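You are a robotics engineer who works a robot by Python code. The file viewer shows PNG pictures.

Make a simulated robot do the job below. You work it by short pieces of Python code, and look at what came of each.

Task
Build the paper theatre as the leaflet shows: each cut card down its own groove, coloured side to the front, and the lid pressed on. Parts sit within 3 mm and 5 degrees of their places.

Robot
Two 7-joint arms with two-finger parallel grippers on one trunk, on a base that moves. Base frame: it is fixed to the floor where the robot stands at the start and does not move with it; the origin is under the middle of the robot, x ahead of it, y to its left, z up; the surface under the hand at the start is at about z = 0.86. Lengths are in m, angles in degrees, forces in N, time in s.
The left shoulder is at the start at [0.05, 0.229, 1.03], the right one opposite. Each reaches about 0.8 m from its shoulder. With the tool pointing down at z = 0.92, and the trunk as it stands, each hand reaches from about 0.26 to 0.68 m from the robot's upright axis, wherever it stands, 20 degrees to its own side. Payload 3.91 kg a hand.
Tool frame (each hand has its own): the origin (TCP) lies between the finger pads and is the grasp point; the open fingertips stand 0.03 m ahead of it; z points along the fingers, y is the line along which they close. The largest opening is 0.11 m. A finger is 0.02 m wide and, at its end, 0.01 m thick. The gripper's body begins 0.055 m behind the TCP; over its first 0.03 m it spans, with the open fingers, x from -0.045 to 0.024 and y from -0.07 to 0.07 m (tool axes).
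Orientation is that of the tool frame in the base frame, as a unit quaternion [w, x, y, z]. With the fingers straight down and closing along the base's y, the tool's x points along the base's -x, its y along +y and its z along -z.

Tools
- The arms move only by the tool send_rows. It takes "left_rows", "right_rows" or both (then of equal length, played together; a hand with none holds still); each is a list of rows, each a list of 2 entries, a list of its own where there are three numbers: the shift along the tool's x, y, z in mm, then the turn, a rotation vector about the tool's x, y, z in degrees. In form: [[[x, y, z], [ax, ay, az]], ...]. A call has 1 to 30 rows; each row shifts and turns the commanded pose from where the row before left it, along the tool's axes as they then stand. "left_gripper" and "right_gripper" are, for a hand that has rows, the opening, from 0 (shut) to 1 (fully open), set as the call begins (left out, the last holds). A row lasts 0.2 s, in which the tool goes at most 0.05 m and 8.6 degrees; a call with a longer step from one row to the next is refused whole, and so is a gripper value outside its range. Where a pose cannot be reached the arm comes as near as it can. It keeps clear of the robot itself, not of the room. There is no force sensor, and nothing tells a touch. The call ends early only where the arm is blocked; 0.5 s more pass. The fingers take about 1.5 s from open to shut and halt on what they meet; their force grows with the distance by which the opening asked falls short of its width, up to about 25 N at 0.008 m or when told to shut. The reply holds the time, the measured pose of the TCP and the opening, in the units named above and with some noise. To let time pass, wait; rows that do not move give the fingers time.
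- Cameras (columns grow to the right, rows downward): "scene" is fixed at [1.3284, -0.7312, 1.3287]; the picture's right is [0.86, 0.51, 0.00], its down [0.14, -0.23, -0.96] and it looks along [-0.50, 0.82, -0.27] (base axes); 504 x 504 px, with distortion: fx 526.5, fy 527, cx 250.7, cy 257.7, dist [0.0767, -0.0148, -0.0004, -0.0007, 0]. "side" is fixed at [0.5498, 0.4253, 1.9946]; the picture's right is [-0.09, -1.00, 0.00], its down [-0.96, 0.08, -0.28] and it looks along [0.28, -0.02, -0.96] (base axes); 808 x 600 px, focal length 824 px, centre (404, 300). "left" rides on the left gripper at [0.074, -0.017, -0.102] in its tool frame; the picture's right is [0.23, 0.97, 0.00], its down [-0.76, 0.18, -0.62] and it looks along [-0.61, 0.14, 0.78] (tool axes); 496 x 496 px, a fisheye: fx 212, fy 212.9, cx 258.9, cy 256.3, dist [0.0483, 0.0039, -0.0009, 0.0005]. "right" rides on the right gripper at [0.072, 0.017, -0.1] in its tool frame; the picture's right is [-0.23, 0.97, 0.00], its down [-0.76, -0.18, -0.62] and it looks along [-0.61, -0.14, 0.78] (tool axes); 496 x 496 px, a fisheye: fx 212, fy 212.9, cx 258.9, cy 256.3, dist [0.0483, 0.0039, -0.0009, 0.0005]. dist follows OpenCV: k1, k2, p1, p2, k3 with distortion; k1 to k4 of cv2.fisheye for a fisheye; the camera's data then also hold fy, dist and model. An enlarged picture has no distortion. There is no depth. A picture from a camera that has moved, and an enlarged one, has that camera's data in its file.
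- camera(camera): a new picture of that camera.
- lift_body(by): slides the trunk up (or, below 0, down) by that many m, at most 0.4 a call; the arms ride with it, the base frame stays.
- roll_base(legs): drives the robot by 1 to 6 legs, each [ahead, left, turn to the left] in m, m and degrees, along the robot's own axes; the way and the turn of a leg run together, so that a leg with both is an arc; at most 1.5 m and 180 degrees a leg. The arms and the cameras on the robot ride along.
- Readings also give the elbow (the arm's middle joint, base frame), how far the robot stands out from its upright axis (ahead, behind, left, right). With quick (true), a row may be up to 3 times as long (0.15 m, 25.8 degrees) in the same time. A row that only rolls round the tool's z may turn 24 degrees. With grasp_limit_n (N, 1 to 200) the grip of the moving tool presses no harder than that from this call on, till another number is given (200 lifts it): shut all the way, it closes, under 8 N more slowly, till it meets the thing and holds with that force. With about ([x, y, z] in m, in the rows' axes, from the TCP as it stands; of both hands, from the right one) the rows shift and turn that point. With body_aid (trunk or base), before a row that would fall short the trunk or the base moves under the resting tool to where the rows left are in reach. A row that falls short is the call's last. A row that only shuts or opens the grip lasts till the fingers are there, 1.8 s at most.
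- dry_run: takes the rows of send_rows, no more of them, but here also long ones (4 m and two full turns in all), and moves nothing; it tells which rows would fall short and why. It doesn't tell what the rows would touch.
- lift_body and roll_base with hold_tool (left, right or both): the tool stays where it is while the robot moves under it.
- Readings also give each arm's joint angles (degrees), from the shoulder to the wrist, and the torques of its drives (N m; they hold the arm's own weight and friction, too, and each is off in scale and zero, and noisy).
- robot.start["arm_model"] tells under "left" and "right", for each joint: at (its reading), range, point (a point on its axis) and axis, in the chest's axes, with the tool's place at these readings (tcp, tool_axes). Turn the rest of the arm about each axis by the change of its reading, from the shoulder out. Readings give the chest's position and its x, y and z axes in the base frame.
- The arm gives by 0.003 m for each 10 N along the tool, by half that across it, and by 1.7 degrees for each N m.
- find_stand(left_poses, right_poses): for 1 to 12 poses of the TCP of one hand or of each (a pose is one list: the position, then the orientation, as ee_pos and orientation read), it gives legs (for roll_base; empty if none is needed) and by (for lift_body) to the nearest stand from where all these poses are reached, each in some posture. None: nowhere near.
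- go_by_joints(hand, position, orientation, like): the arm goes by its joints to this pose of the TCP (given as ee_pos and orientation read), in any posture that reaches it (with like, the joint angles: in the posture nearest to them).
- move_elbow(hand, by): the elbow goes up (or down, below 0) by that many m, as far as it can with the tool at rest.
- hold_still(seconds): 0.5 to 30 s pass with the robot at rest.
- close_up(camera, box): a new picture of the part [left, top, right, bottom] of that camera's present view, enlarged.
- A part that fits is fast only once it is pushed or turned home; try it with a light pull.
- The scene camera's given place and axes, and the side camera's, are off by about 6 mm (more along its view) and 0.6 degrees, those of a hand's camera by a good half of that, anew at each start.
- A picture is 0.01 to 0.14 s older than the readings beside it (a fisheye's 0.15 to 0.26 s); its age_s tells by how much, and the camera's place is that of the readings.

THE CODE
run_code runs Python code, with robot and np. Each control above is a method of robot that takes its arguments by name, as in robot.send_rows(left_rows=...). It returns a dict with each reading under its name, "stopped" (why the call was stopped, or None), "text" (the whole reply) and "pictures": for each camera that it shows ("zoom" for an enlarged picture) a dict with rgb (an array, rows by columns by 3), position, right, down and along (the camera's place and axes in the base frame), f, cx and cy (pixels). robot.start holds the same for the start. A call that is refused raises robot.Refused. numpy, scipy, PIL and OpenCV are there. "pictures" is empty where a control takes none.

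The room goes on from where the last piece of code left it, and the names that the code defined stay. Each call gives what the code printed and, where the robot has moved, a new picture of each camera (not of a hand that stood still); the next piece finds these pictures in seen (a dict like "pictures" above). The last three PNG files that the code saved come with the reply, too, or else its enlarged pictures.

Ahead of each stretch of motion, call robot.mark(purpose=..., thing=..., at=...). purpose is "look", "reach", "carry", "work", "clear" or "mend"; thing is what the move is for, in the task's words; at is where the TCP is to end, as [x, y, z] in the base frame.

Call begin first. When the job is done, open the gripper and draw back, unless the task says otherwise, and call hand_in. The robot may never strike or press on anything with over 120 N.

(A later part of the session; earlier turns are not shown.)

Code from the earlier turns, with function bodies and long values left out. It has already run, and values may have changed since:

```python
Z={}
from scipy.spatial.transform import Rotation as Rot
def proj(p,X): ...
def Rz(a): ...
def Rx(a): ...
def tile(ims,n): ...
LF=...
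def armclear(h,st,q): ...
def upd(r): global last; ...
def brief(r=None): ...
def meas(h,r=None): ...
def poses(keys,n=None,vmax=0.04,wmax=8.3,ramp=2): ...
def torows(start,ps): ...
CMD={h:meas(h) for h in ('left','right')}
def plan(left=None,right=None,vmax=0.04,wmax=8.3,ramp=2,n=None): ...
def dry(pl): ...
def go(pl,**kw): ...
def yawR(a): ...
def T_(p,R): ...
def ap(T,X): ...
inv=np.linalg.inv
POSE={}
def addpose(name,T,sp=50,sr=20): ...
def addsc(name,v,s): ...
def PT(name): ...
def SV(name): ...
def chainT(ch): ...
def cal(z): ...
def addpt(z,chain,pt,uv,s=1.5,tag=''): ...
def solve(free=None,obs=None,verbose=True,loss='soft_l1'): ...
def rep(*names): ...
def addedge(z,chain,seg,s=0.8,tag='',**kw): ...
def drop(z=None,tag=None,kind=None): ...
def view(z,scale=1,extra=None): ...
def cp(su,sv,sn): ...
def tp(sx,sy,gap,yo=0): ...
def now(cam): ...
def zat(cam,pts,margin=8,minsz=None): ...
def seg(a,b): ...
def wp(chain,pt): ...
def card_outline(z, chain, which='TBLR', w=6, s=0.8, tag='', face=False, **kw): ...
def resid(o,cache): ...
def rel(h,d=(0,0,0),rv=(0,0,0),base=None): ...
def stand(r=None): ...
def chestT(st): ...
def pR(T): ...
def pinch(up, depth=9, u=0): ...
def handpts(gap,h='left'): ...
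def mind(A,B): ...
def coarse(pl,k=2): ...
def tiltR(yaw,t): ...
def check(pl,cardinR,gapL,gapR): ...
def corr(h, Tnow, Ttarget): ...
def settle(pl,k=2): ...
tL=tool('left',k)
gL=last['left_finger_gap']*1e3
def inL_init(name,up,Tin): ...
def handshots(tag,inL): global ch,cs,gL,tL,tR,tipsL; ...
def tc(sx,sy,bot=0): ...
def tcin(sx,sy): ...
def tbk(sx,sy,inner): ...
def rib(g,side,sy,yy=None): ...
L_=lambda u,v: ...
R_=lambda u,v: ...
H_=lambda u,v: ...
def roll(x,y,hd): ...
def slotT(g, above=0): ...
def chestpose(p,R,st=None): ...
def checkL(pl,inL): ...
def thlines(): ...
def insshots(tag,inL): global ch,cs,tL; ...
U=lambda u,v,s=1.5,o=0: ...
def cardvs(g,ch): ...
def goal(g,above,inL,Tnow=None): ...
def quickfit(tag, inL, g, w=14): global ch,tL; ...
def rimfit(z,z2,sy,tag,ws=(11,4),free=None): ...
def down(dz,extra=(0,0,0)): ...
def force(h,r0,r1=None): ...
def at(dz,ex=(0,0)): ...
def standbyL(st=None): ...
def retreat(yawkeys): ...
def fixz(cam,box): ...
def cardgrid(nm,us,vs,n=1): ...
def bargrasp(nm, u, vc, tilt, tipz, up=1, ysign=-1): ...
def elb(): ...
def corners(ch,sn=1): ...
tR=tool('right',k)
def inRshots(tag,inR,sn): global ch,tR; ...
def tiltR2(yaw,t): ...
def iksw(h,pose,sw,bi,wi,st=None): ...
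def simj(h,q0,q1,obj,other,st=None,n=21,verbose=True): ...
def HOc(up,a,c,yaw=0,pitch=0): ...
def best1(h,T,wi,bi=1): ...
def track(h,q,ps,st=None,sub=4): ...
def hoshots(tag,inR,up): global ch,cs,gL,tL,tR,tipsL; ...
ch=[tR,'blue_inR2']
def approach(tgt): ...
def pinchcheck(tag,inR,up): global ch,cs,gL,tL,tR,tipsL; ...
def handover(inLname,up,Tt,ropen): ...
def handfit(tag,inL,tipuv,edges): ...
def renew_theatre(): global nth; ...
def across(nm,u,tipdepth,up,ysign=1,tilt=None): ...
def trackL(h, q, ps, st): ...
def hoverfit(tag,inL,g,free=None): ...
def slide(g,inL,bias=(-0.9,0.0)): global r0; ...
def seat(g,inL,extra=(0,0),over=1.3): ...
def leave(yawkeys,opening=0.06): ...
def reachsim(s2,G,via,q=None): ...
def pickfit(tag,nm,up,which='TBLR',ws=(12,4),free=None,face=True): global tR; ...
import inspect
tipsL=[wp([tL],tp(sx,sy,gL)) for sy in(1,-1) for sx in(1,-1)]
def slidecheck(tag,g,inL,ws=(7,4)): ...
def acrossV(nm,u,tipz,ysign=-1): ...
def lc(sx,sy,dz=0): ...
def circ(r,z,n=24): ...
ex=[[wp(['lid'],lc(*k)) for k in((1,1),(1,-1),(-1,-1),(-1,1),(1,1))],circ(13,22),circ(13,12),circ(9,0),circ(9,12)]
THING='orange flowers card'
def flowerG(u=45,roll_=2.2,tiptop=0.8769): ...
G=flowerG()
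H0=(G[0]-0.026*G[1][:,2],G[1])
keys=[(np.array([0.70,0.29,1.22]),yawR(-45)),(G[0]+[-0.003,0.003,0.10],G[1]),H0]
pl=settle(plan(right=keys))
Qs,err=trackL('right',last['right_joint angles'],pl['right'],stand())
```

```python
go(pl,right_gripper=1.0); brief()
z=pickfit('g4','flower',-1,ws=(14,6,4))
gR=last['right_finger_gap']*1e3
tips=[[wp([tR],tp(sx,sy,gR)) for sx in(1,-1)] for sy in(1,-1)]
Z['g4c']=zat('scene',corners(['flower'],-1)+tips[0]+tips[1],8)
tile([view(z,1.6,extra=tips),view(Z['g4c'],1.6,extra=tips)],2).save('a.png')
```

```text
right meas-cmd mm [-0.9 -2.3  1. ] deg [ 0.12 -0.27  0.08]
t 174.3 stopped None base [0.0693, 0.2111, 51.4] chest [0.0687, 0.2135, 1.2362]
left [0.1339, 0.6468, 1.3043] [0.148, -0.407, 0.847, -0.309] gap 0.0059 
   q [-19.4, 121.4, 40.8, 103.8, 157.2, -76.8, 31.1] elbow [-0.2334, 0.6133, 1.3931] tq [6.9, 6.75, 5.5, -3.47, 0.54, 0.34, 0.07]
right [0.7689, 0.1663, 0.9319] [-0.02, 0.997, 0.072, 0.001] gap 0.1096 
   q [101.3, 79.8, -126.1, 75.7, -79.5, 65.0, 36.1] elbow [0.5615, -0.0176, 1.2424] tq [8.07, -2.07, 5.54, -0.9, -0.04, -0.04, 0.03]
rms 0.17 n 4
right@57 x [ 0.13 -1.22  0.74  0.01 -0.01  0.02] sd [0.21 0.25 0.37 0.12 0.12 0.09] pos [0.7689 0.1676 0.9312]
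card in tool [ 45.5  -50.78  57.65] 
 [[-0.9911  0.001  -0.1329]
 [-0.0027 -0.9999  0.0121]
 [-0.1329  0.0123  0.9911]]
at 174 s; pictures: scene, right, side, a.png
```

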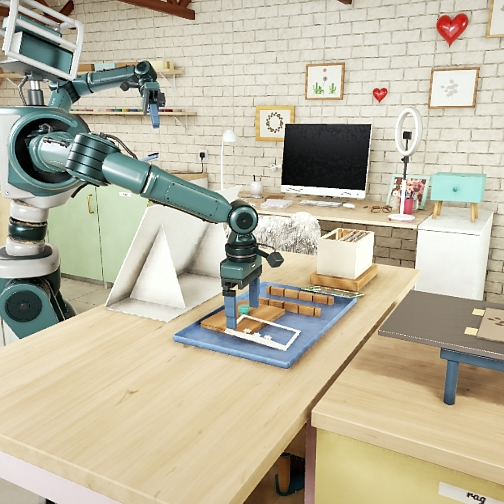

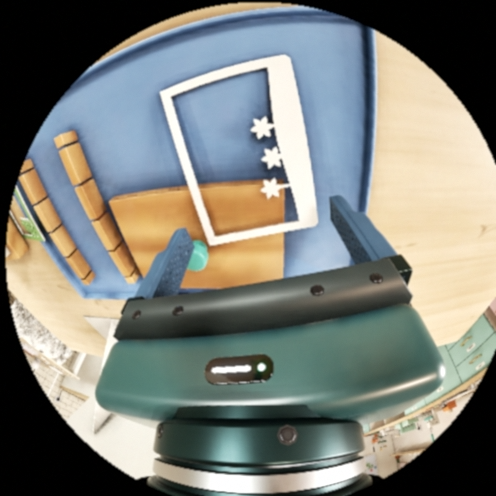

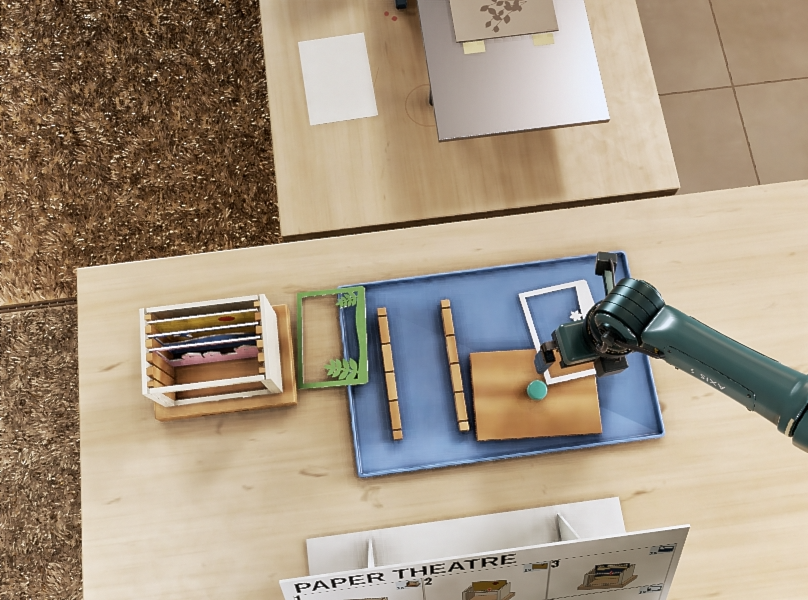

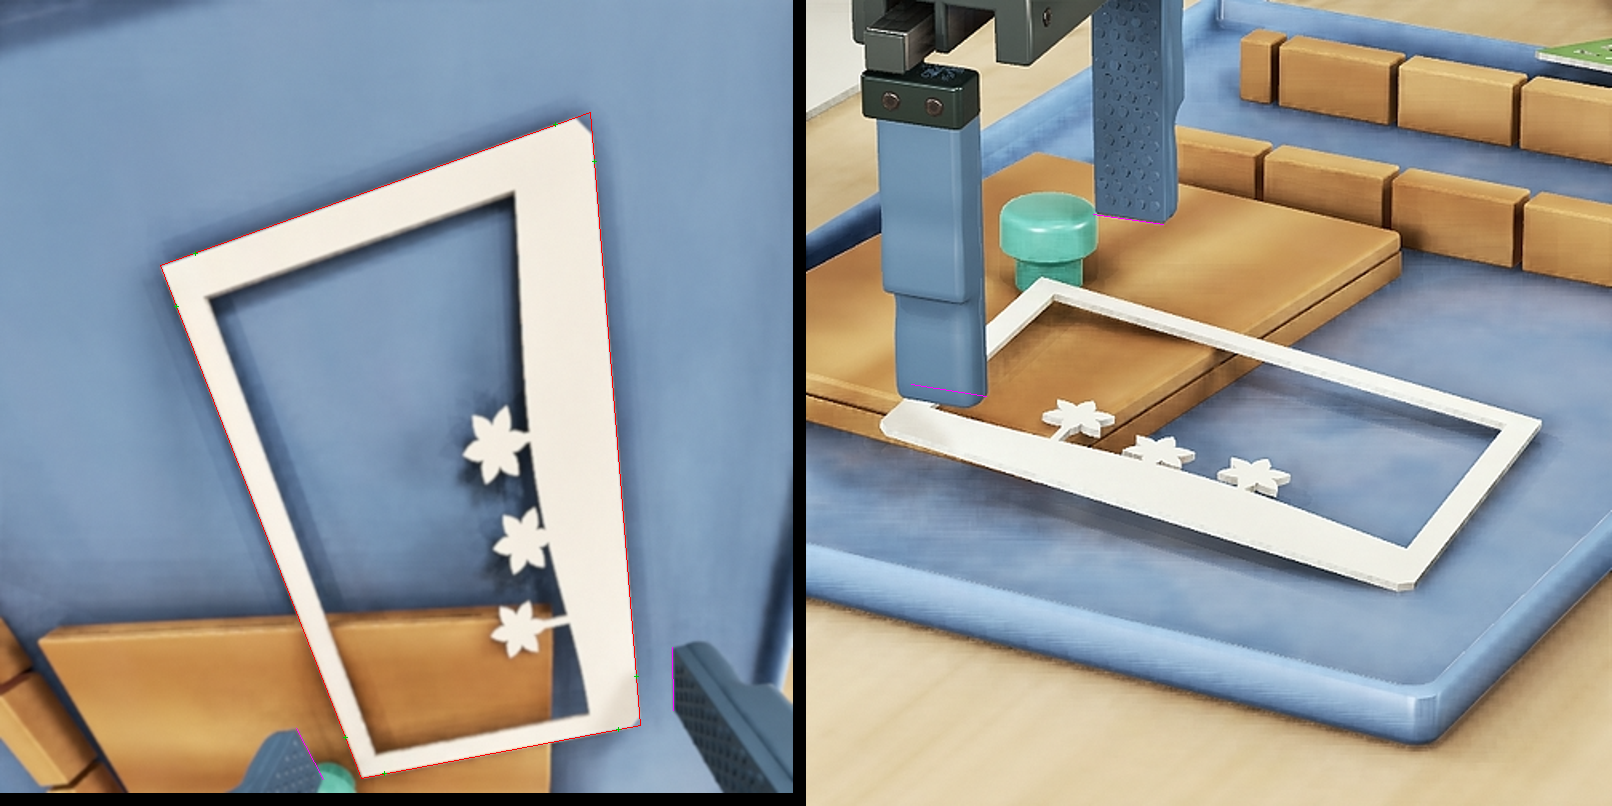

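```python
tgt=corr('right',PT(tR),T_(*G)); print((inv(T_(*CMD['right']))@T_(*tgt))[:3,3]*1e3)
r0=last
mid=rel('right',(0,0,-12),base=tgt)
go(settle(plan(right=[mid,tgt],vmax=0.009))); brief(); print(force('right',r0))
z=pickfit('g4b','flower',-1,ws=(8,4))
tips=[[wp([tR],tp(sx,sy,gR)) for sx in(1,-1)] for sy in(1,-1)]; print(np.round(tips,4))
Z['g4bc']=zat('scene',tips[0]+tips[1],10)
tile([view(z,1.6,extra=tips),view(Z['g4bc'],1.6,extra=tips)],2).save('a.png')
```

```text
[ 0.9594 -0.8666 26.3095]
right meas-cmd mm [0.1 0.9 1.4] deg [-0.02  0.04  0.03]
t 175.5 stopped None base [0.0693, 0.2111, 51.4] chest [0.0688, 0.2136, 1.2362]
left [0.134, 0.647, 1.3042] [0.148, -0.407, 0.847, -0.309] gap 0.0059 
   q [-19.4, 121.4, 40.8, 103.8, 157.1, -76.8, 31.1] elbow [-0.2334, 0.6133, 1.3931] tq [7.19, 7.11, 5.28, -3.18, 0.57, 0.31, 0.05]
right [0.7706, 0.1715, 0.9061] [-0.018, 0.997, 0.071, -0.004] gap 0.1096 
   q [96.4, 76.6, -126.6, 72.7, -76.3, 60.6, 35.0] elbow [0.5672, -0.0058, 1.237] tq [8.71, -0.8, 5.14, -1.16, -0.06, -0.03, 0.06]
(array([-0.2,  0.6, -0.5]), array([ 0.64,  1.27, -0.4 , -0.26, -0.02,  0.01,  0.03]))
rms 0.2 n 4
right@58 x [-1.16 -0.34  1.7   0.01 -0.01 -0.03] sd [0.17 0.23 0.34 0.12 0.12 0.09] pos [0.7694 0.1717 0.9044]
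card in tool [ 44.75 -47.94  30.1 ] 
 [[-0.9924 -0.     -0.1227]
 [-0.0011 -1.      0.009 ]
 [-0.1227  0.009   0.9924]]
[[[0.7868 0.1191 0.8724]
  [0.7672 0.1163 0.8725]]

 [[0.771  0.2293 0.8765]
  [0.7513 0.2265 0.8766]]]
at 176 s; pictures: scene, right, side, a.png
```

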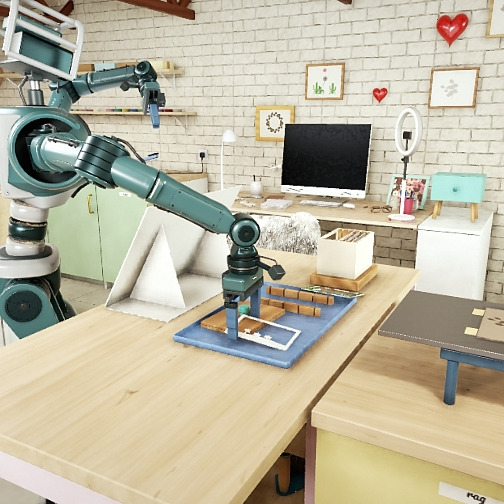

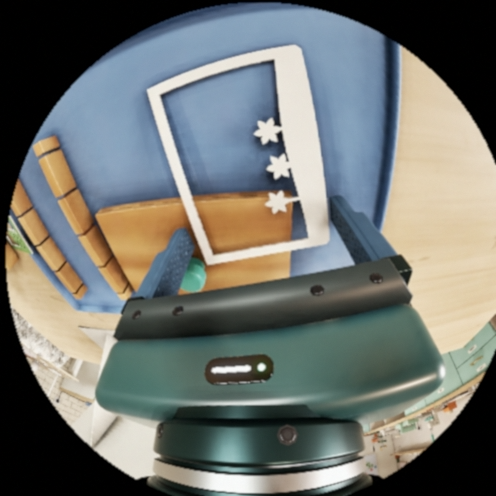

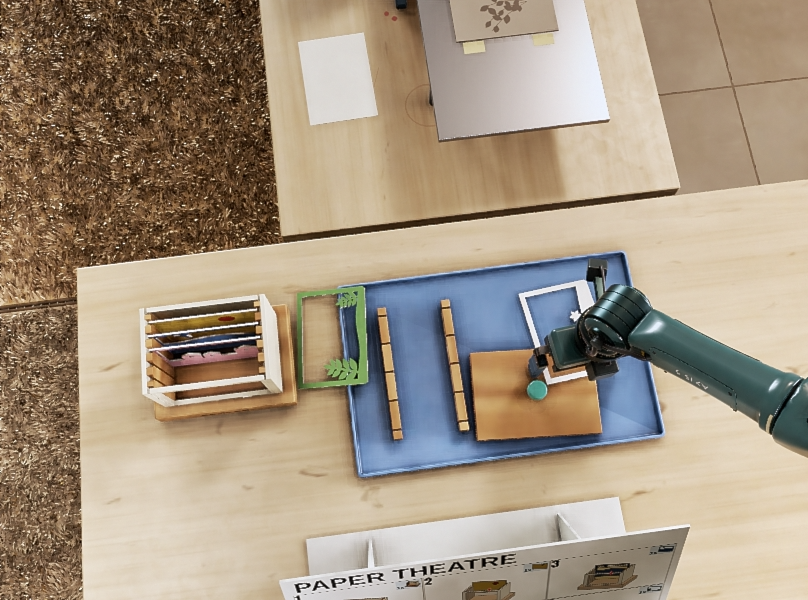

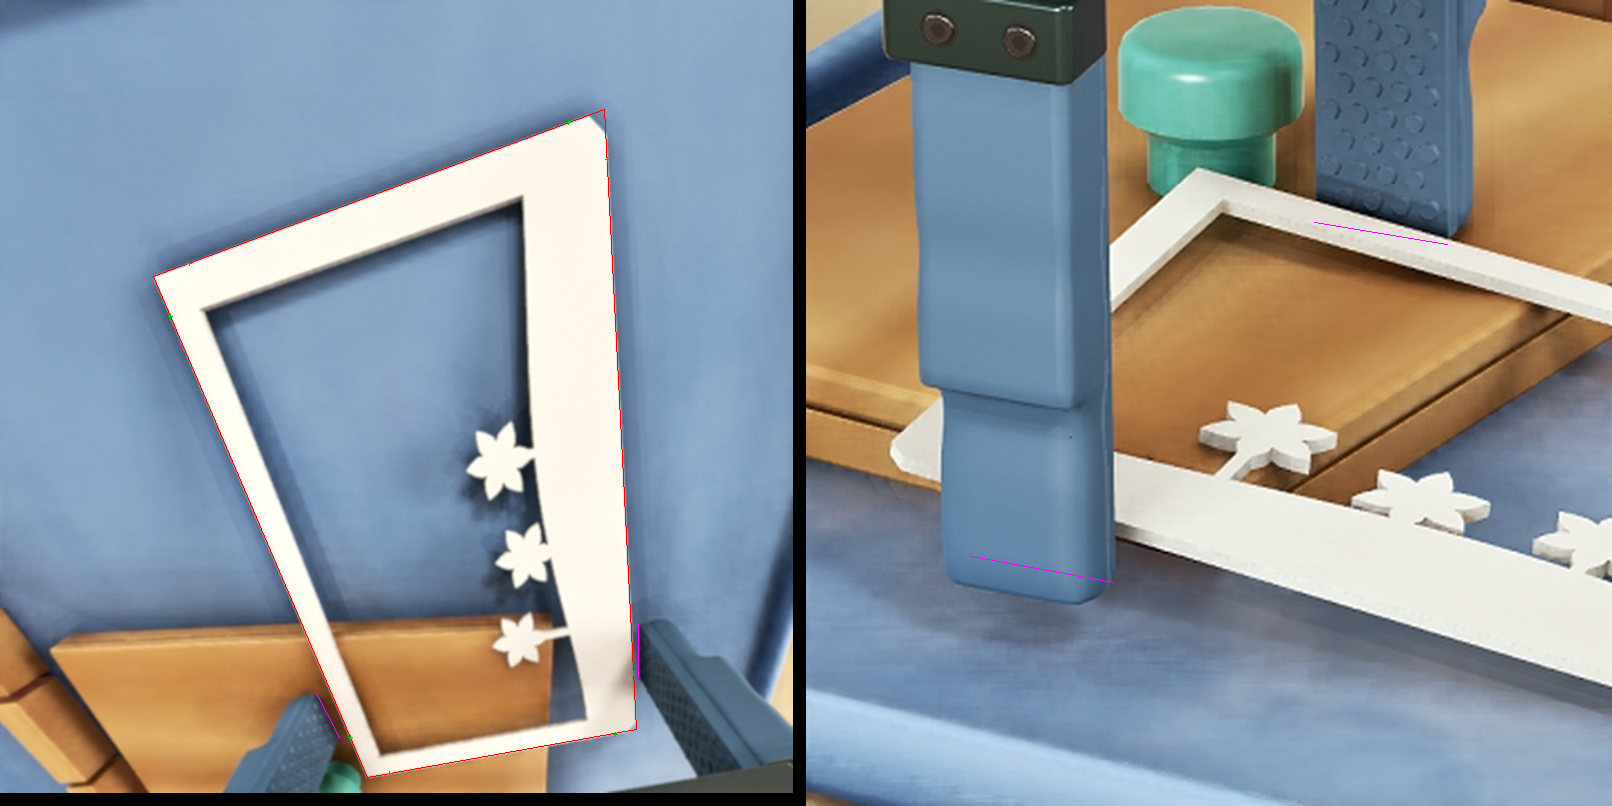

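```python
go({'right':[CMD['right']]},right_gripper=0,grasp_limit_n=7); brief()
Tt=inv(PT(tR))@PT('flower'); Tt[1,3]=-0.05007
addpose('flower_inR',Tt,[1.5,1.0,1.5],[1.0,1.0,1.0])
inRshots('k4','flower_inR',-1)
```

```text
right meas-cmd mm [0.1 1.1 1.5] deg [0.09 0.04 0.14]
t 176.7 stopped None base [0.0693, 0.2111, 51.4] chest [0.0688, 0.2136, 1.2362]
left [0.134, 0.647, 1.3042] [0.148, -0.407, 0.847, -0.309] gap 0.0059 
   q [-19.4, 121.4, 40.8, 103.8, 157.2, -76.8, 31.1] elbow [-0.2334, 0.6133, 1.3931] tq [7.46, 6.82, 5.45, -3.37, 0.59, 0.33, 0.07]
right [0.7706, 0.1717, 0.9062] [-0.019, 0.997, 0.072, -0.004] gap 0.0999 
   q [96.4, 76.7, -126.6, 72.7, -76.4, 60.6, 35.0] elbow [0.5672, -0.0058, 1.237] tq [8.23, -1.02, 5.13, -1.37, 0.05, -0.01, 0.02]
at 177 s; pictures: scene, right, side, a.png
```

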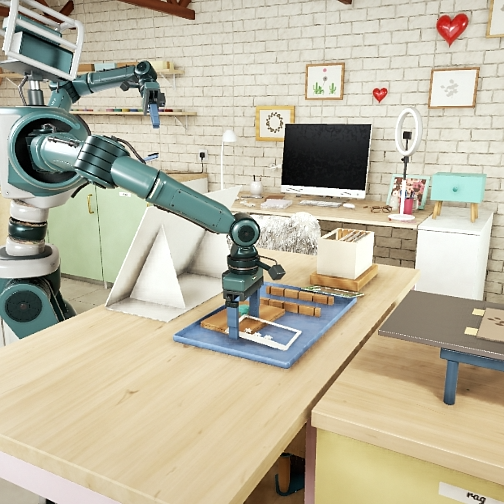

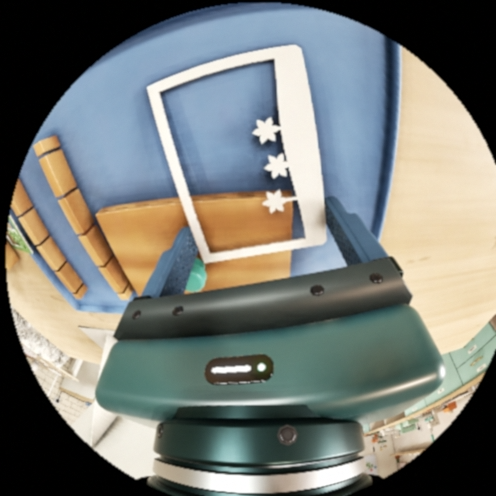

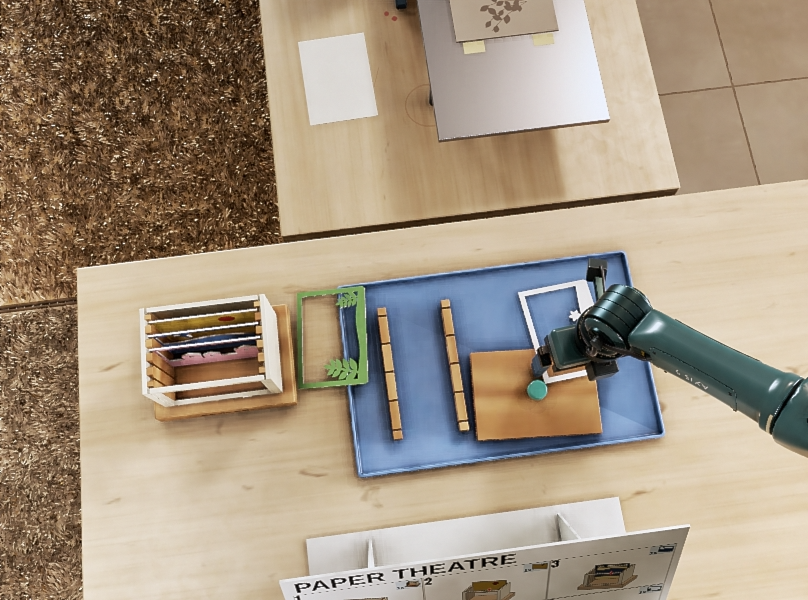

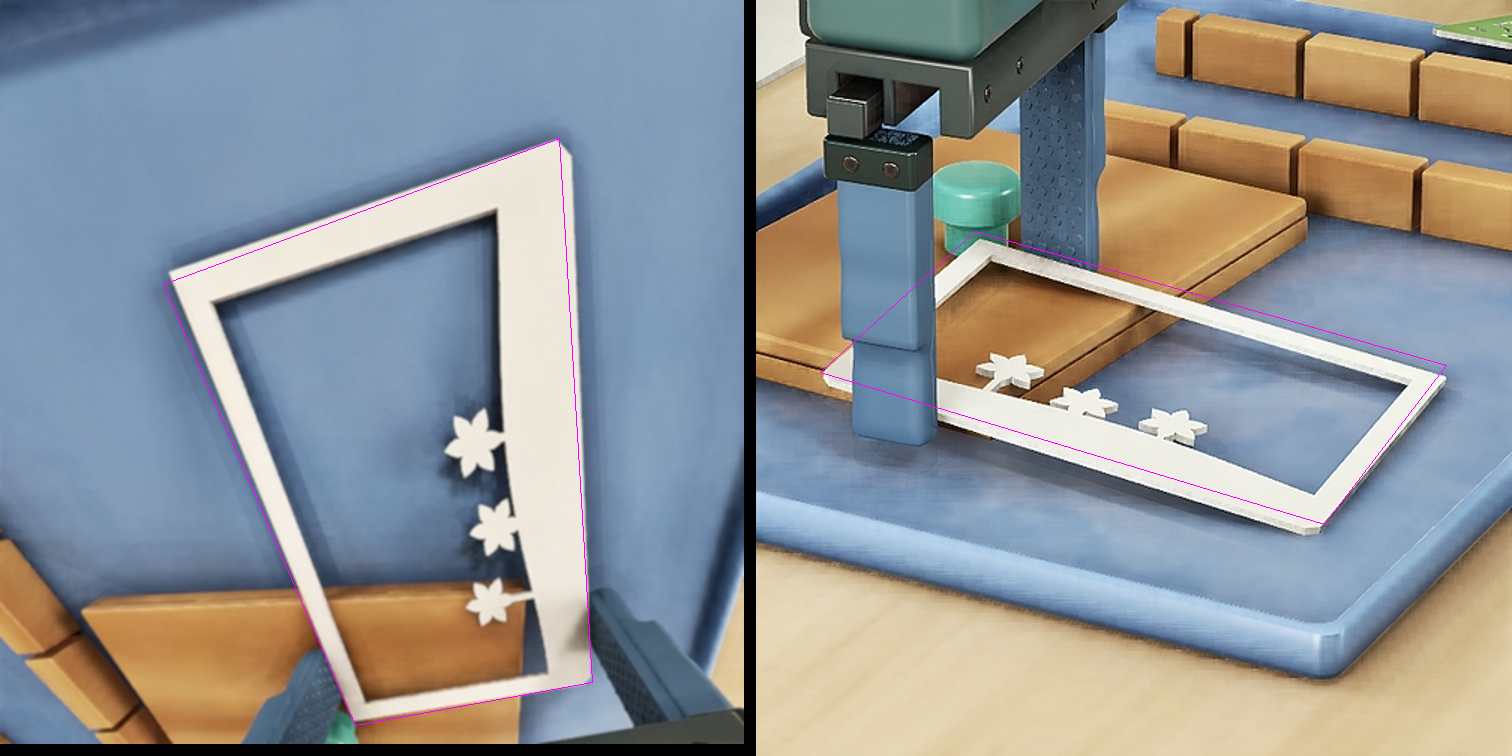

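```python
inR='flower_inR'
Tc=T_(*meas('left'))@inv(pinch(-1,-45)); TA=Tc@inv(PT(inR)); print(TA.round(3))
p,R=CMD['right']
def yawtilt(R):
    y=R[:,1]; return np.degrees(np.arctan2(y[1],y[0])).round(1), np.degrees(np.arcsin(-y[2])).round(1), np.degrees(np.arcsin(R[2,0])).round(1)
print(yawtilt(R),yawtilt(TA[:3,:3]), CMD['left'][0], yawtilt(CMD['left'][1]))
print((inv(chestT(stand()))@TA)[:3,3])
```

```text
[[ 0.694  0.497 -0.521  0.181]
 [ 0.716 -0.398  0.574  0.548]
 [ 0.078 -0.771 -0.632  1.224]
 [ 0.     0.     0.     1.   ]]
(np.float64(-81.9), np.float64(2.1), np.float64(-0.3)) (np.float64(-38.6), np.float64(50.5), np.float64(4.5)) [0.1343 0.6467 1.3044] (np.float64(141.4), np.float64(40.1), np.float64(0.0))
[ 0.3311  0.1205 -0.0125]
at 177 s; pictures: none, as the robot has not moved
```

```python
lift=[(p+[0.003,-0.002,0.02],R),(p+[0.003,0.0,0.07],R)]
keys=[(np.array([0.735,0.25,1.17]),tiltR2(-70,4)),(np.array([0.61,0.40,1.27]),tiltR2(-55,10)),(np.array([0.36,0.53,1.28]),tiltR2(-40,28)),pR(TA)]
pl1=settle(plan(right=lift,vmax=0.02),1)
ps=poses([lift[-1]]+keys); pl={'right':pl1['right']+ps,'left':[CMD['left']]*(len(ps)+len(pl1['right']))}
print(len(pl1['right']),len(ps)); check(pl,PT(inR),0.022,0.1)
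Qs,err=trackL('right',last['right_joint angles'],pl['right'],stand()); print(np.round(Qs[::3]),Qs[-1].round(),round(err,4),round(min(armclear('right',stand(),q) for q in Qs),3))
```

```text
7 25
hand-hand 0.04 card-left 0.046 leaflet 0.1
[[  97.   77. -126.   73.  -77.   62.   35.]
 [ 104.   80. -124.   75.  -80.   70.   36.]
 [ 106.   81. -123.   76.  -81.   73.   37.]
 [ 115.   81. -118.   79.  -83.   86.   36.]
 [ 123.   74. -113.   80.  -80.   99.   38.]
 [ 127.   63. -108.   79.  -72.  103.   41.]
 [ 127.   52. -104.   81.  -63.  101.   48.]
 [ 124.   44.  -99.   86.  -56.   92.   55.]
 [ 122.   35.  -95.   91.  -51.   81.   62.]
 [ 121.   30.  -93.  104.  -54.   60.   76.]
 [ 124.   22. -100.  117.  -72.   31.  100.]] [ 125.   20. -102.  119.  -77.   27.  106.] 0.0 0.081
at 177 s; pictures: none, as the robot has not moved
```

```python
print([j['range'] for j in robot.start['arm_model']['right']['joints']] if 'joints' in robot.start['arm_model']['right'] else robot.start['arm_model']['right'].keys())
robot.mark(purpose='carry',thing=THING,at=TA[:3,3].round(3).tolist())
go(settle(plan(right=lift,vmax=0.02),2)); brief()
inRshots('k4b',inR,-1)
```

```text
dict_keys(['at', 'range', 'point', 'axis', 'slides', 'tcp', 'tool_axes'])
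right meas-cmd mm [ 0.1  2.8 -0.6] deg [0.09 0.04 0.14]
t 178.4 stopped None base [0.0693, 0.2111, 51.4] chest [0.0688, 0.2136, 1.2362]
left [0.134, 0.647, 1.3042] [0.148, -0.407, 0.847, -0.309] gap 0.0059 
   q [-19.4, 121.4, 40.8, 103.8, 157.2, -76.8, 31.1] elbow [-0.2334, 0.6133, 1.3931] tq [7.55, 6.79, 5.34, -3.45, 0.55, 0.35, 0.05]
right [0.7736, 0.1734, 0.9741] [-0.019, 0.997, 0.072, -0.004] gap 0.0999 
   q [104.8, 80.8, -121.5, 76.5, -81.6, 73.1, 36.9] elbow [0.5562, -0.022, 1.2429] tq [7.43, -3.87, 5.67, -1.25, 0.08, -0.11, 0.0]
at 178 s; pictures: scene, right, side, a.png
```

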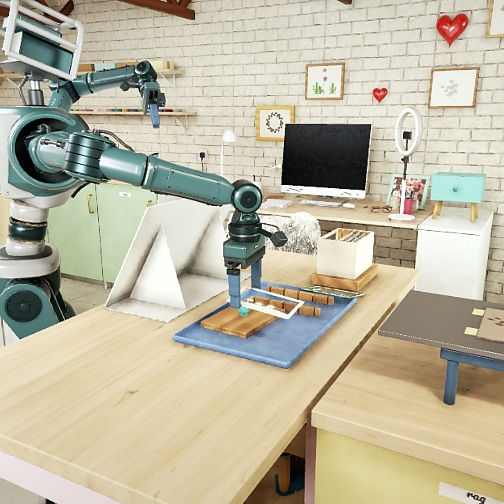

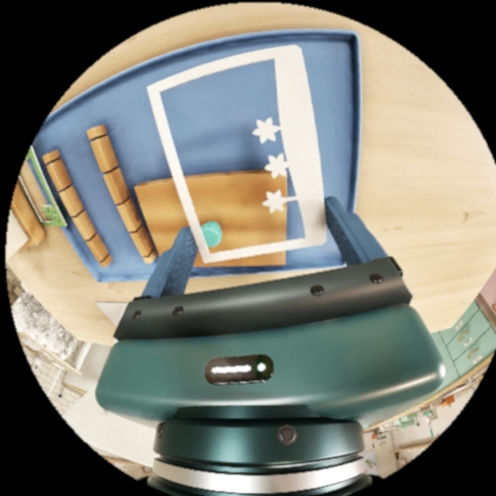

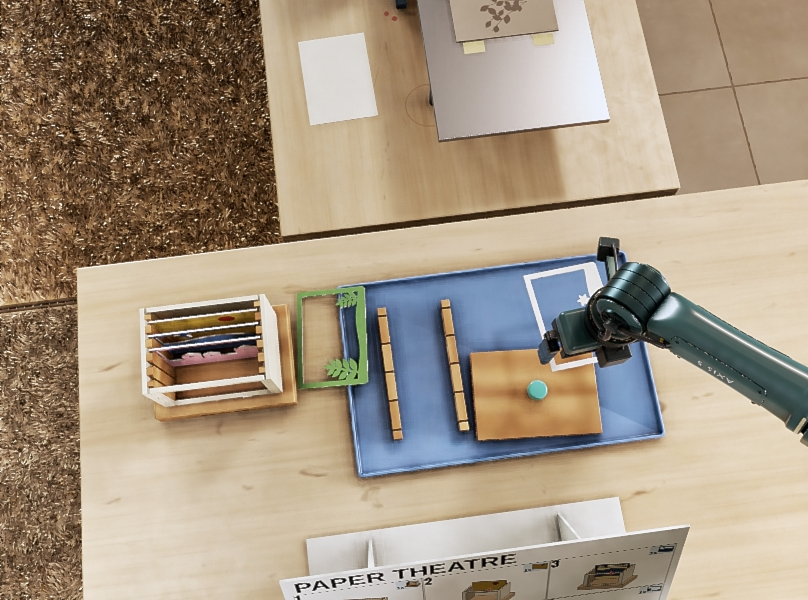

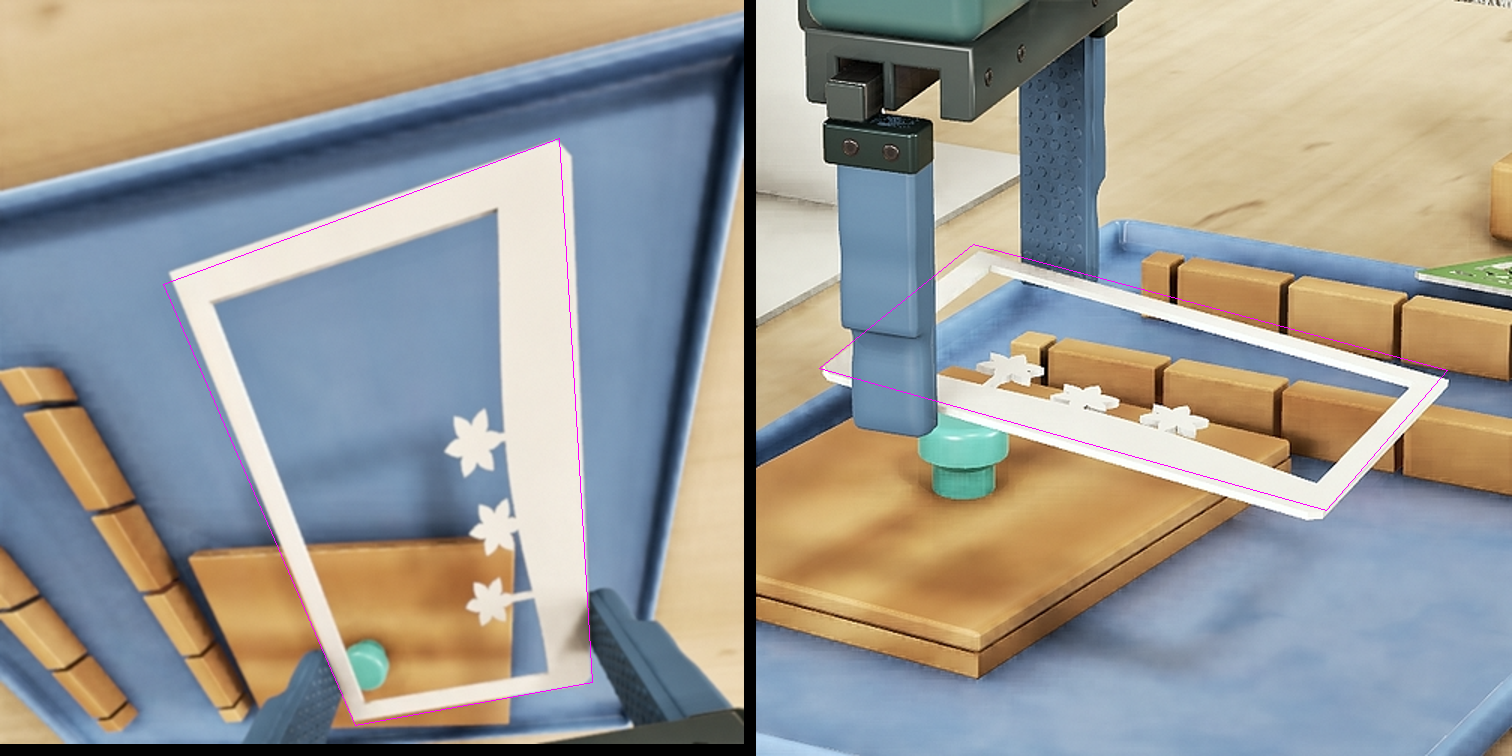

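```python
print(robot.start['arm_model']['right']['range'])
POSE[tR]['s'][:3]=1.5
z=Z['k4br']; zs=Z['k4bs']
addpt(z,ch,cp(-1,0,-1),U(169,271),2,'k4 c'); addpt(z,ch,cp(1,0,-1),U(359,723),2,'k4 c')
addpt(zs,ch,cp(-1,0,-1),U(1449,380,1.5,756),2,'k4 c')
solve(free=[inR,tR],verbose=False); drop(tag='k4 c')
for w in (6,4):
    drop(tag='k4e'); card_outline(z,ch,'TBLR',face=True,w=w,tag='k4e r'); 
    addedge(zs,ch,seg(cp(-1,0,-1),cp(1,0,-1)),w=w,t0=0.05,t1=0.6,tag='k4e sT',chan=[0,0,1]); addedge(zs,ch,seg(cp(-1,1,1),cp(1,1,1)),w=w,t0=0.05,t1=0.55,tag='k4e sB'); addedge(zs,ch,seg(cp(-1,0,1),cp(-1,1,1)),w=w,t0=0.3,t1=0.9,tag='k4e sL')
    solve(free=[inR,tR],verbose=(w==4))
rep(inR,tR); print(PT(inR).round(4))
gR=last['right_finger_gap']*1e3; tips=[[wp([tR],tp(sx,sy,gR)) for sx in(1,-1)] for sy in(1,-1)]
tile([view(z,1.5,extra=tips),view(zs,1.5,extra=tips)],2).save('a.png')
Tc=T_(*meas('left'))@inv(pinch(-1,-45)); TA=Tc@inv(PT(inR)); keys[-1]=pR(TA)
pl=settle(plan(right=keys)); pl['left']=[CMD['left']]*len(pl['right']); print(len(pl['right'])); check(pl,PT(inR),0.022,0.1)
print(dry(pl)['text'])
```

```text
[[-66.0, 170.0], [-23.0, 147.0], [-147.0, 147.0], [2.0, 144.0], [-164.0, 164.0], [-115.0, 115.0], [-172.0, 172.0]]
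rms 0.11 n 7
flower_inR x [-1.94 -0.97  0.39  0.26 -0.03  1.13] sd [0.22 0.2  0.35 0.2  0.25 0.13] pos [ 0.0466 -0.0491  0.0307]
right@60 x [-0.76  0.56  0.74 -0.01 -0.01  0.02] sd [0.58 1.39 0.71 0.12 0.12 0.12] pos [0.7729 0.1728 0.9733]
[[-0.9923  0.019  -0.1223  0.0466]
 [-0.0208 -0.9997  0.0135 -0.0491]
 [-0.122   0.0159  0.9924  0.0307]
 [ 0.      0.      0.      1.    ]]
27
hand-hand 0.041 card-left 0.046 leaflet 0.1
27 rows: every row is in reach
every row is in reach
at 178 s; pictures: scene, side, a.png
```

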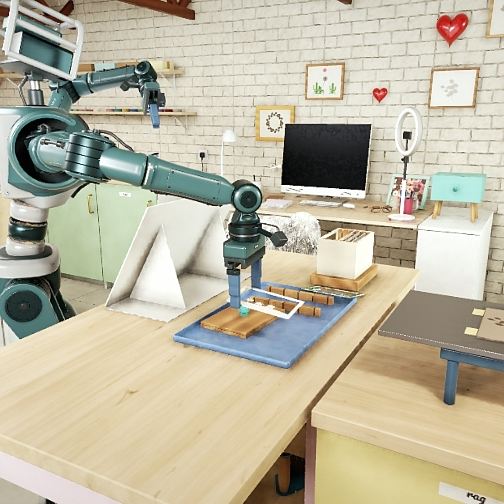

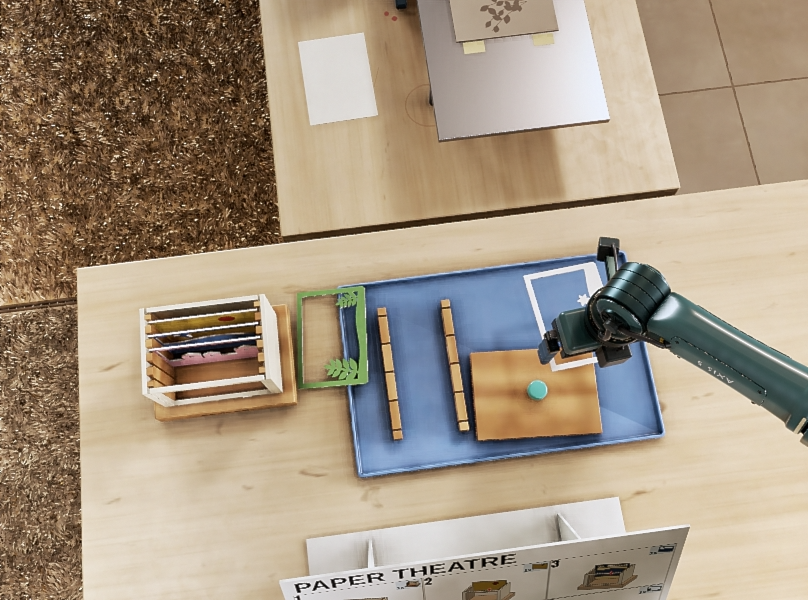

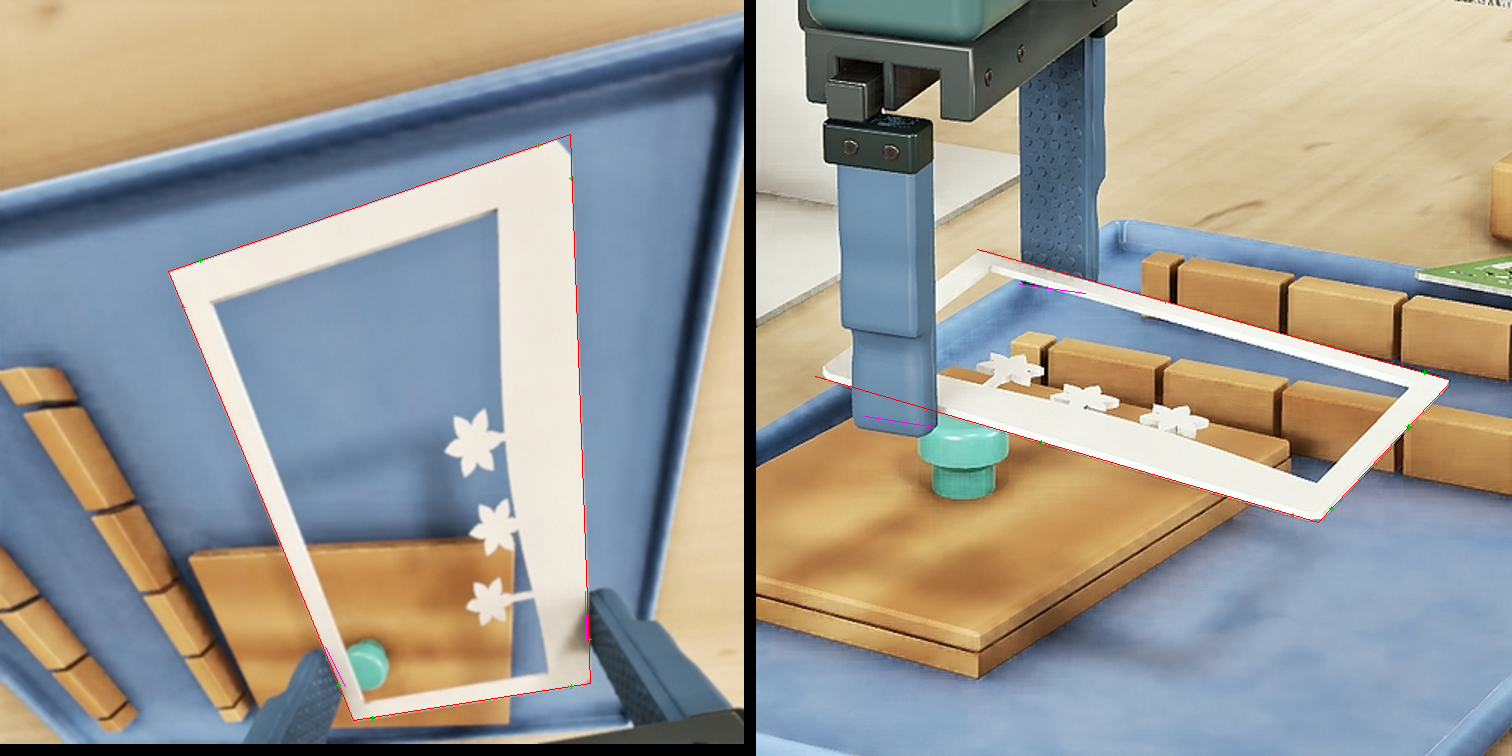

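```python
go(pl,left_gripper=0.2); brief()
hoshots('o4',inR,-1)
Z['o4rc']=zat('right',corners(ch,-1),6); c=corners(ch,-1); view(Z['o4rc'],1.5,extra=[c+c[:1]]).save('b.png')
```

```text
right meas-cmd mm [-1.4 -1.8  1.9] deg [-0.02 -0.09  0.2 ]
left meas-cmd mm [-0.1  0.2 -0.2] deg [0. 0. 0.]
t 183.9 stopped None base [0.0693, 0.2111, 51.4] chest [0.0687, 0.2125, 1.2396]
left [0.1342, 0.6469, 1.3042] [0.148, -0.407, 0.847, -0.309] gap 0.022 
   q [-19.6, 121.2, 40.6, 104.2, 156.9, -76.4, 31.0] elbow [-0.2381, 0.6165, 1.3965] tq [7.41, 6.51, 5.43, -3.27, 0.55, 0.38, 0.09]
right [0.1794, 0.5449, 1.2257] [-0.411, 0.82, 0.377, -0.132] gap 0.0999 
   q [119.4, 21.6, -96.5, 119.5, -83.5, 32.2, 108.4] elbow [0.5145, 0.2525, 1.3825] tq [10.0, 0.76, 5.57, -2.94, -0.24, -0.82, 0.04]
card in left tool [ 2.4964 -0.9462 73.2951] 
 [[ 1.      0.0028  0.0022]
 [-0.0022  0.0014  1.    ]
 [ 0.0028 -1.      0.0014]]
at 184 s; pictures: scene, right, left, side, a.png, b.png
```

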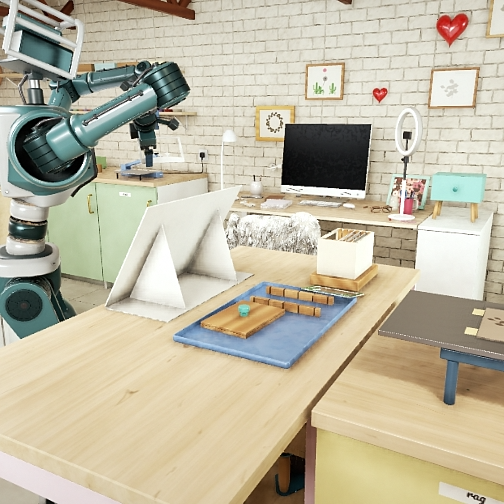

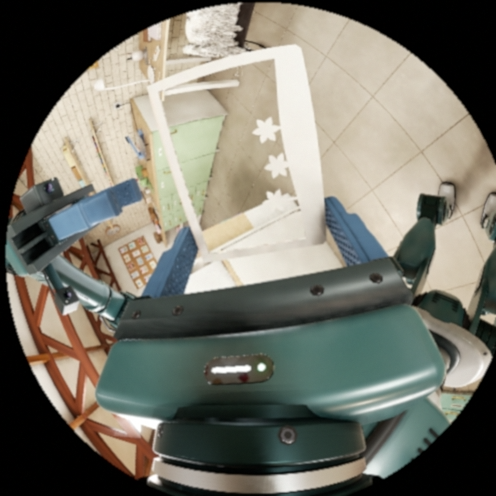

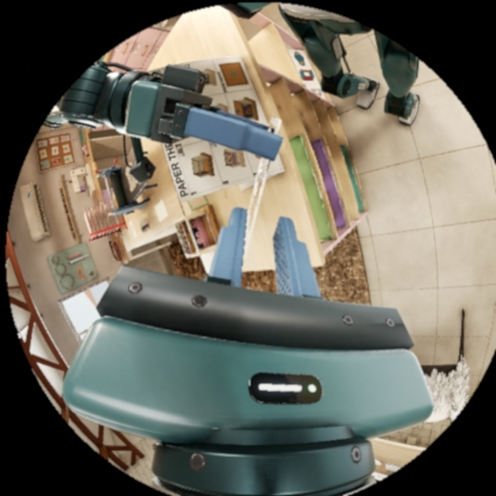

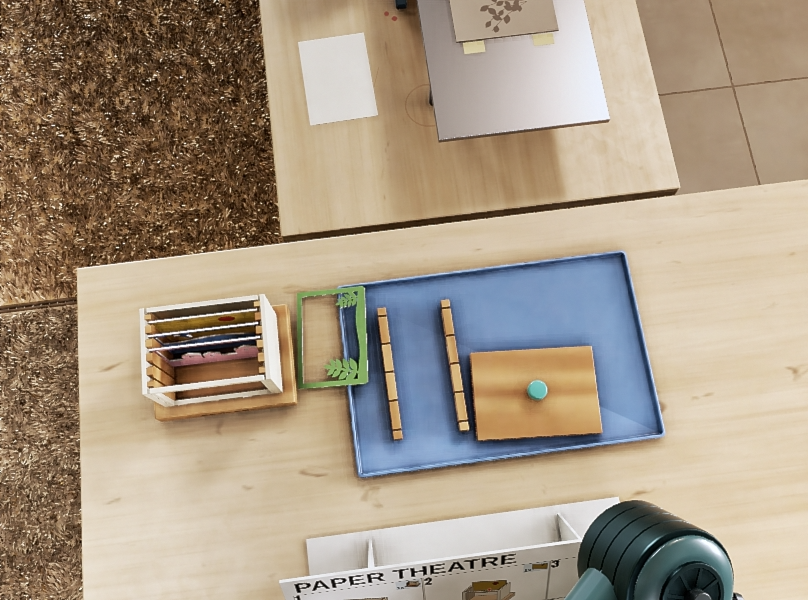

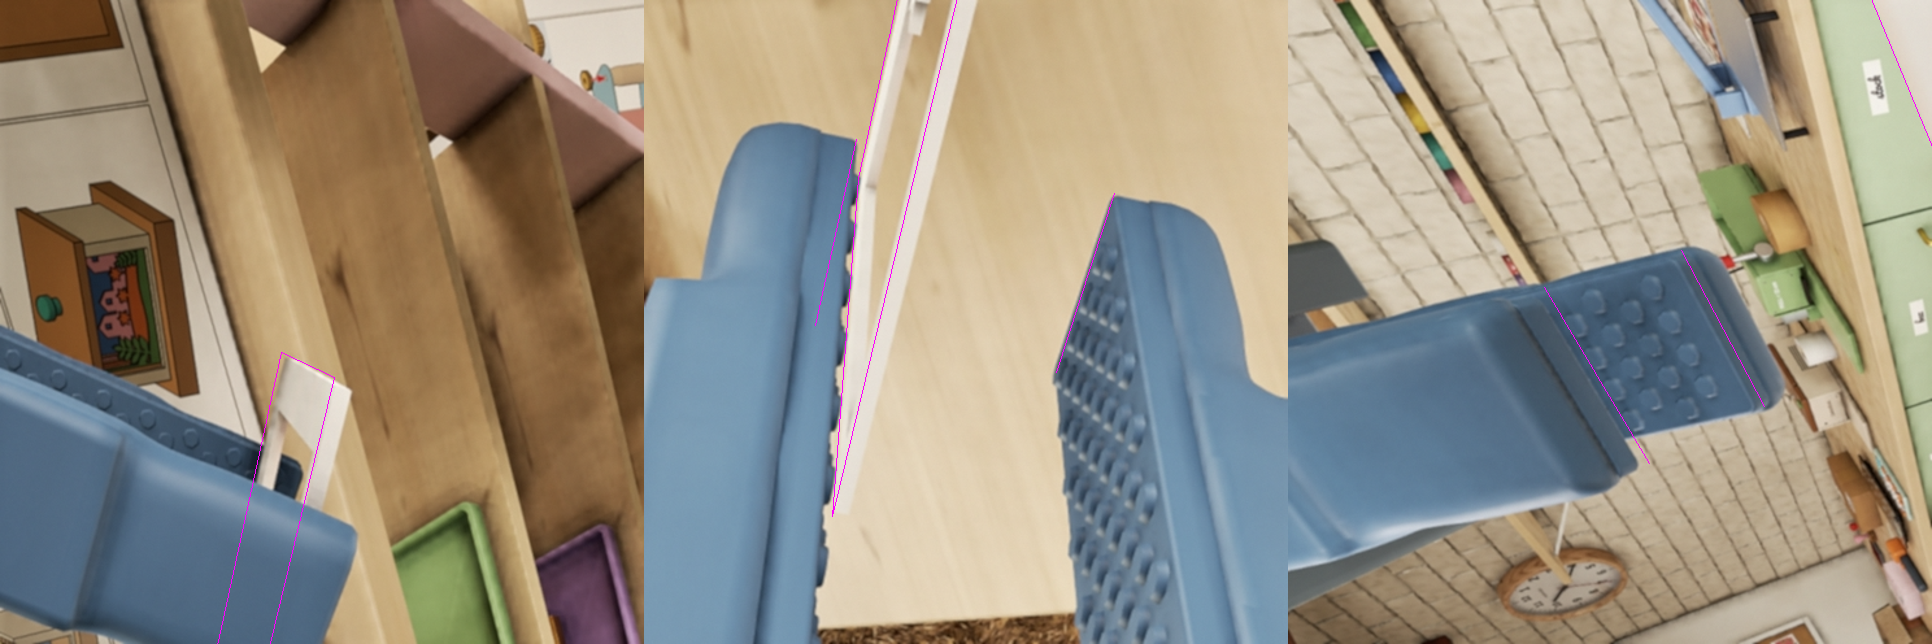

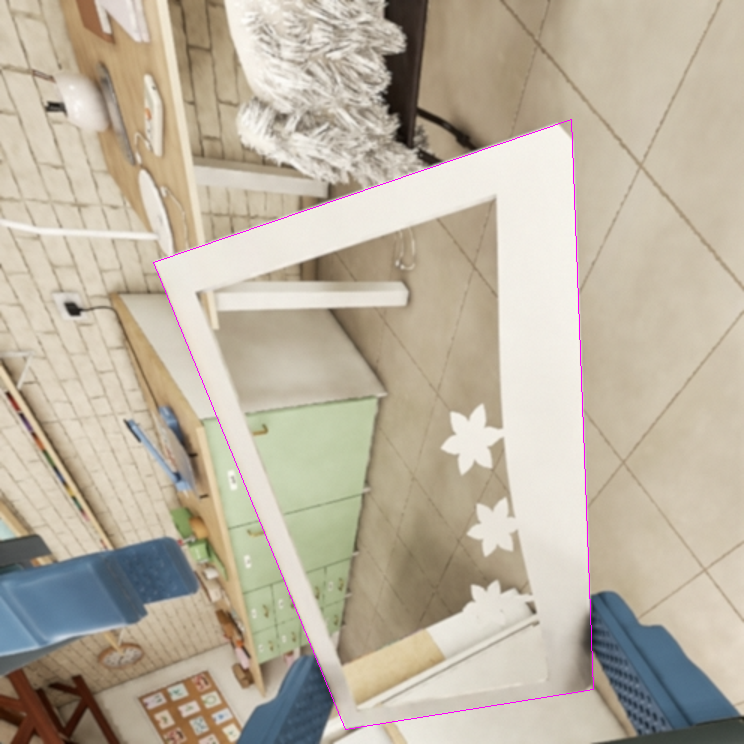

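```python
Tt=inv(PT(tL))@chainT(ch); s=1 if Tt[0,0]>0 else -1; ny=1 if Tt[1,2]>0 else -1; print(s,ny)
za=Z['o4la']; zb=Z['o4lb']; zr=Z['o4ra']
print(proj(cal(zr),np.array(tipsL))*1.3+[1288,0])
for sx,sy,uv in ((1,1,(1760,410)),(-1,1,(1680,252)),(1,-1,(1639,460)),(-1,-1,(1541,296))):
    addpt(zr,[tL],tp(sx,sy,gL),U(*uv,1.3,1288),3,'o4 tip')
addpt(za,ch,cp(s,0,ny),U(351,390,1.3),2,'o4 corner'); addpt(zb,ch,cp(-s,0,ny),U(849,514,1.3,644),2,'o4 corner')
solve(free=[tL,tR],verbose=False)
addedge(za,ch,seg(cp(s,0,ny),cp(-s,0,ny)),w=5,t0=0.015,t1=0.08,tag='o4e T'); addedge(zb,ch,seg(cp(s,0,ny),cp(-s,0,ny)),w=5,t0=0.5,t1=0.95,tag='o4e T2')
solve(free=[tL,tR])
Tt=inv(PT(tL))@chainT(ch); print(Tt[:3,3]*1e3,'\n',Tt[:3,:3]); rep(tL,tR)
cs=corners(ch,-1); tipsL=[wp([tL],tp(sx,sy,gL)) for sy in(1,-1) for sx in(1,-1)]
ex=[cs+cs[:1],tipsL[:2],tipsL[2:]]
tile([view(za,1.3,extra=ex),view(zb,1.3,extra=ex),view(zr,1.3,extra=ex)],3).save('a.png')
tgt=corr('left',PT(tL),chainT(ch)@pinch(-1,9))
print((inv(T_(*CMD['left']))@T_(*tgt))[:3,3]*1e3, Rot.from_matrix(CMD['left'][1].T@tgt[1]).as_rotvec(degrees=True))
pl=approach(tgt); pl2=dict(left=pl['left'],right=[CMD['right']]*len(pl['left'])); check(pl2,PT(inR),0.022,0.1); print(robot.dry_run(left_rows=torows(CMD['left'],pl['left']))['text'][:200])
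```

```text
1 1
[[1764.7432  406.5961]
 [1682.0053  251.2235]
 [1649.6905  463.5185]
 [1544.7166  288.1609]]
rms 0.9 n 8
[ 2.1804 -0.4107 73.8715] 
 [[ 1.      0.0024  0.0006]
 [-0.0006  0.0005  1.    ]
 [ 0.0024 -1.      0.0005]]
left@61 x [ 0.15 -0.28 -0.29  0.03 -0.01 -0.05] sd [0.93 0.94 0.95 0.12 0.11 0.09] pos [0.1341 0.6468 1.3046]
right@61 x [0.11 0.29 0.29 0.02 0.04 0.02] sd [0.93 0.95 0.94 0.12 0.09 0.11] pos [0.1795 0.545  1.2253]
[ 2.2313 -0.4004 52.8716] [ 0.0282 -0.1387 -0.0361]
hand-hand 0.025 card-left 0.01 leaflet 0.249
every row is in reach
at 184 s; pictures: scene, side, a.png
```

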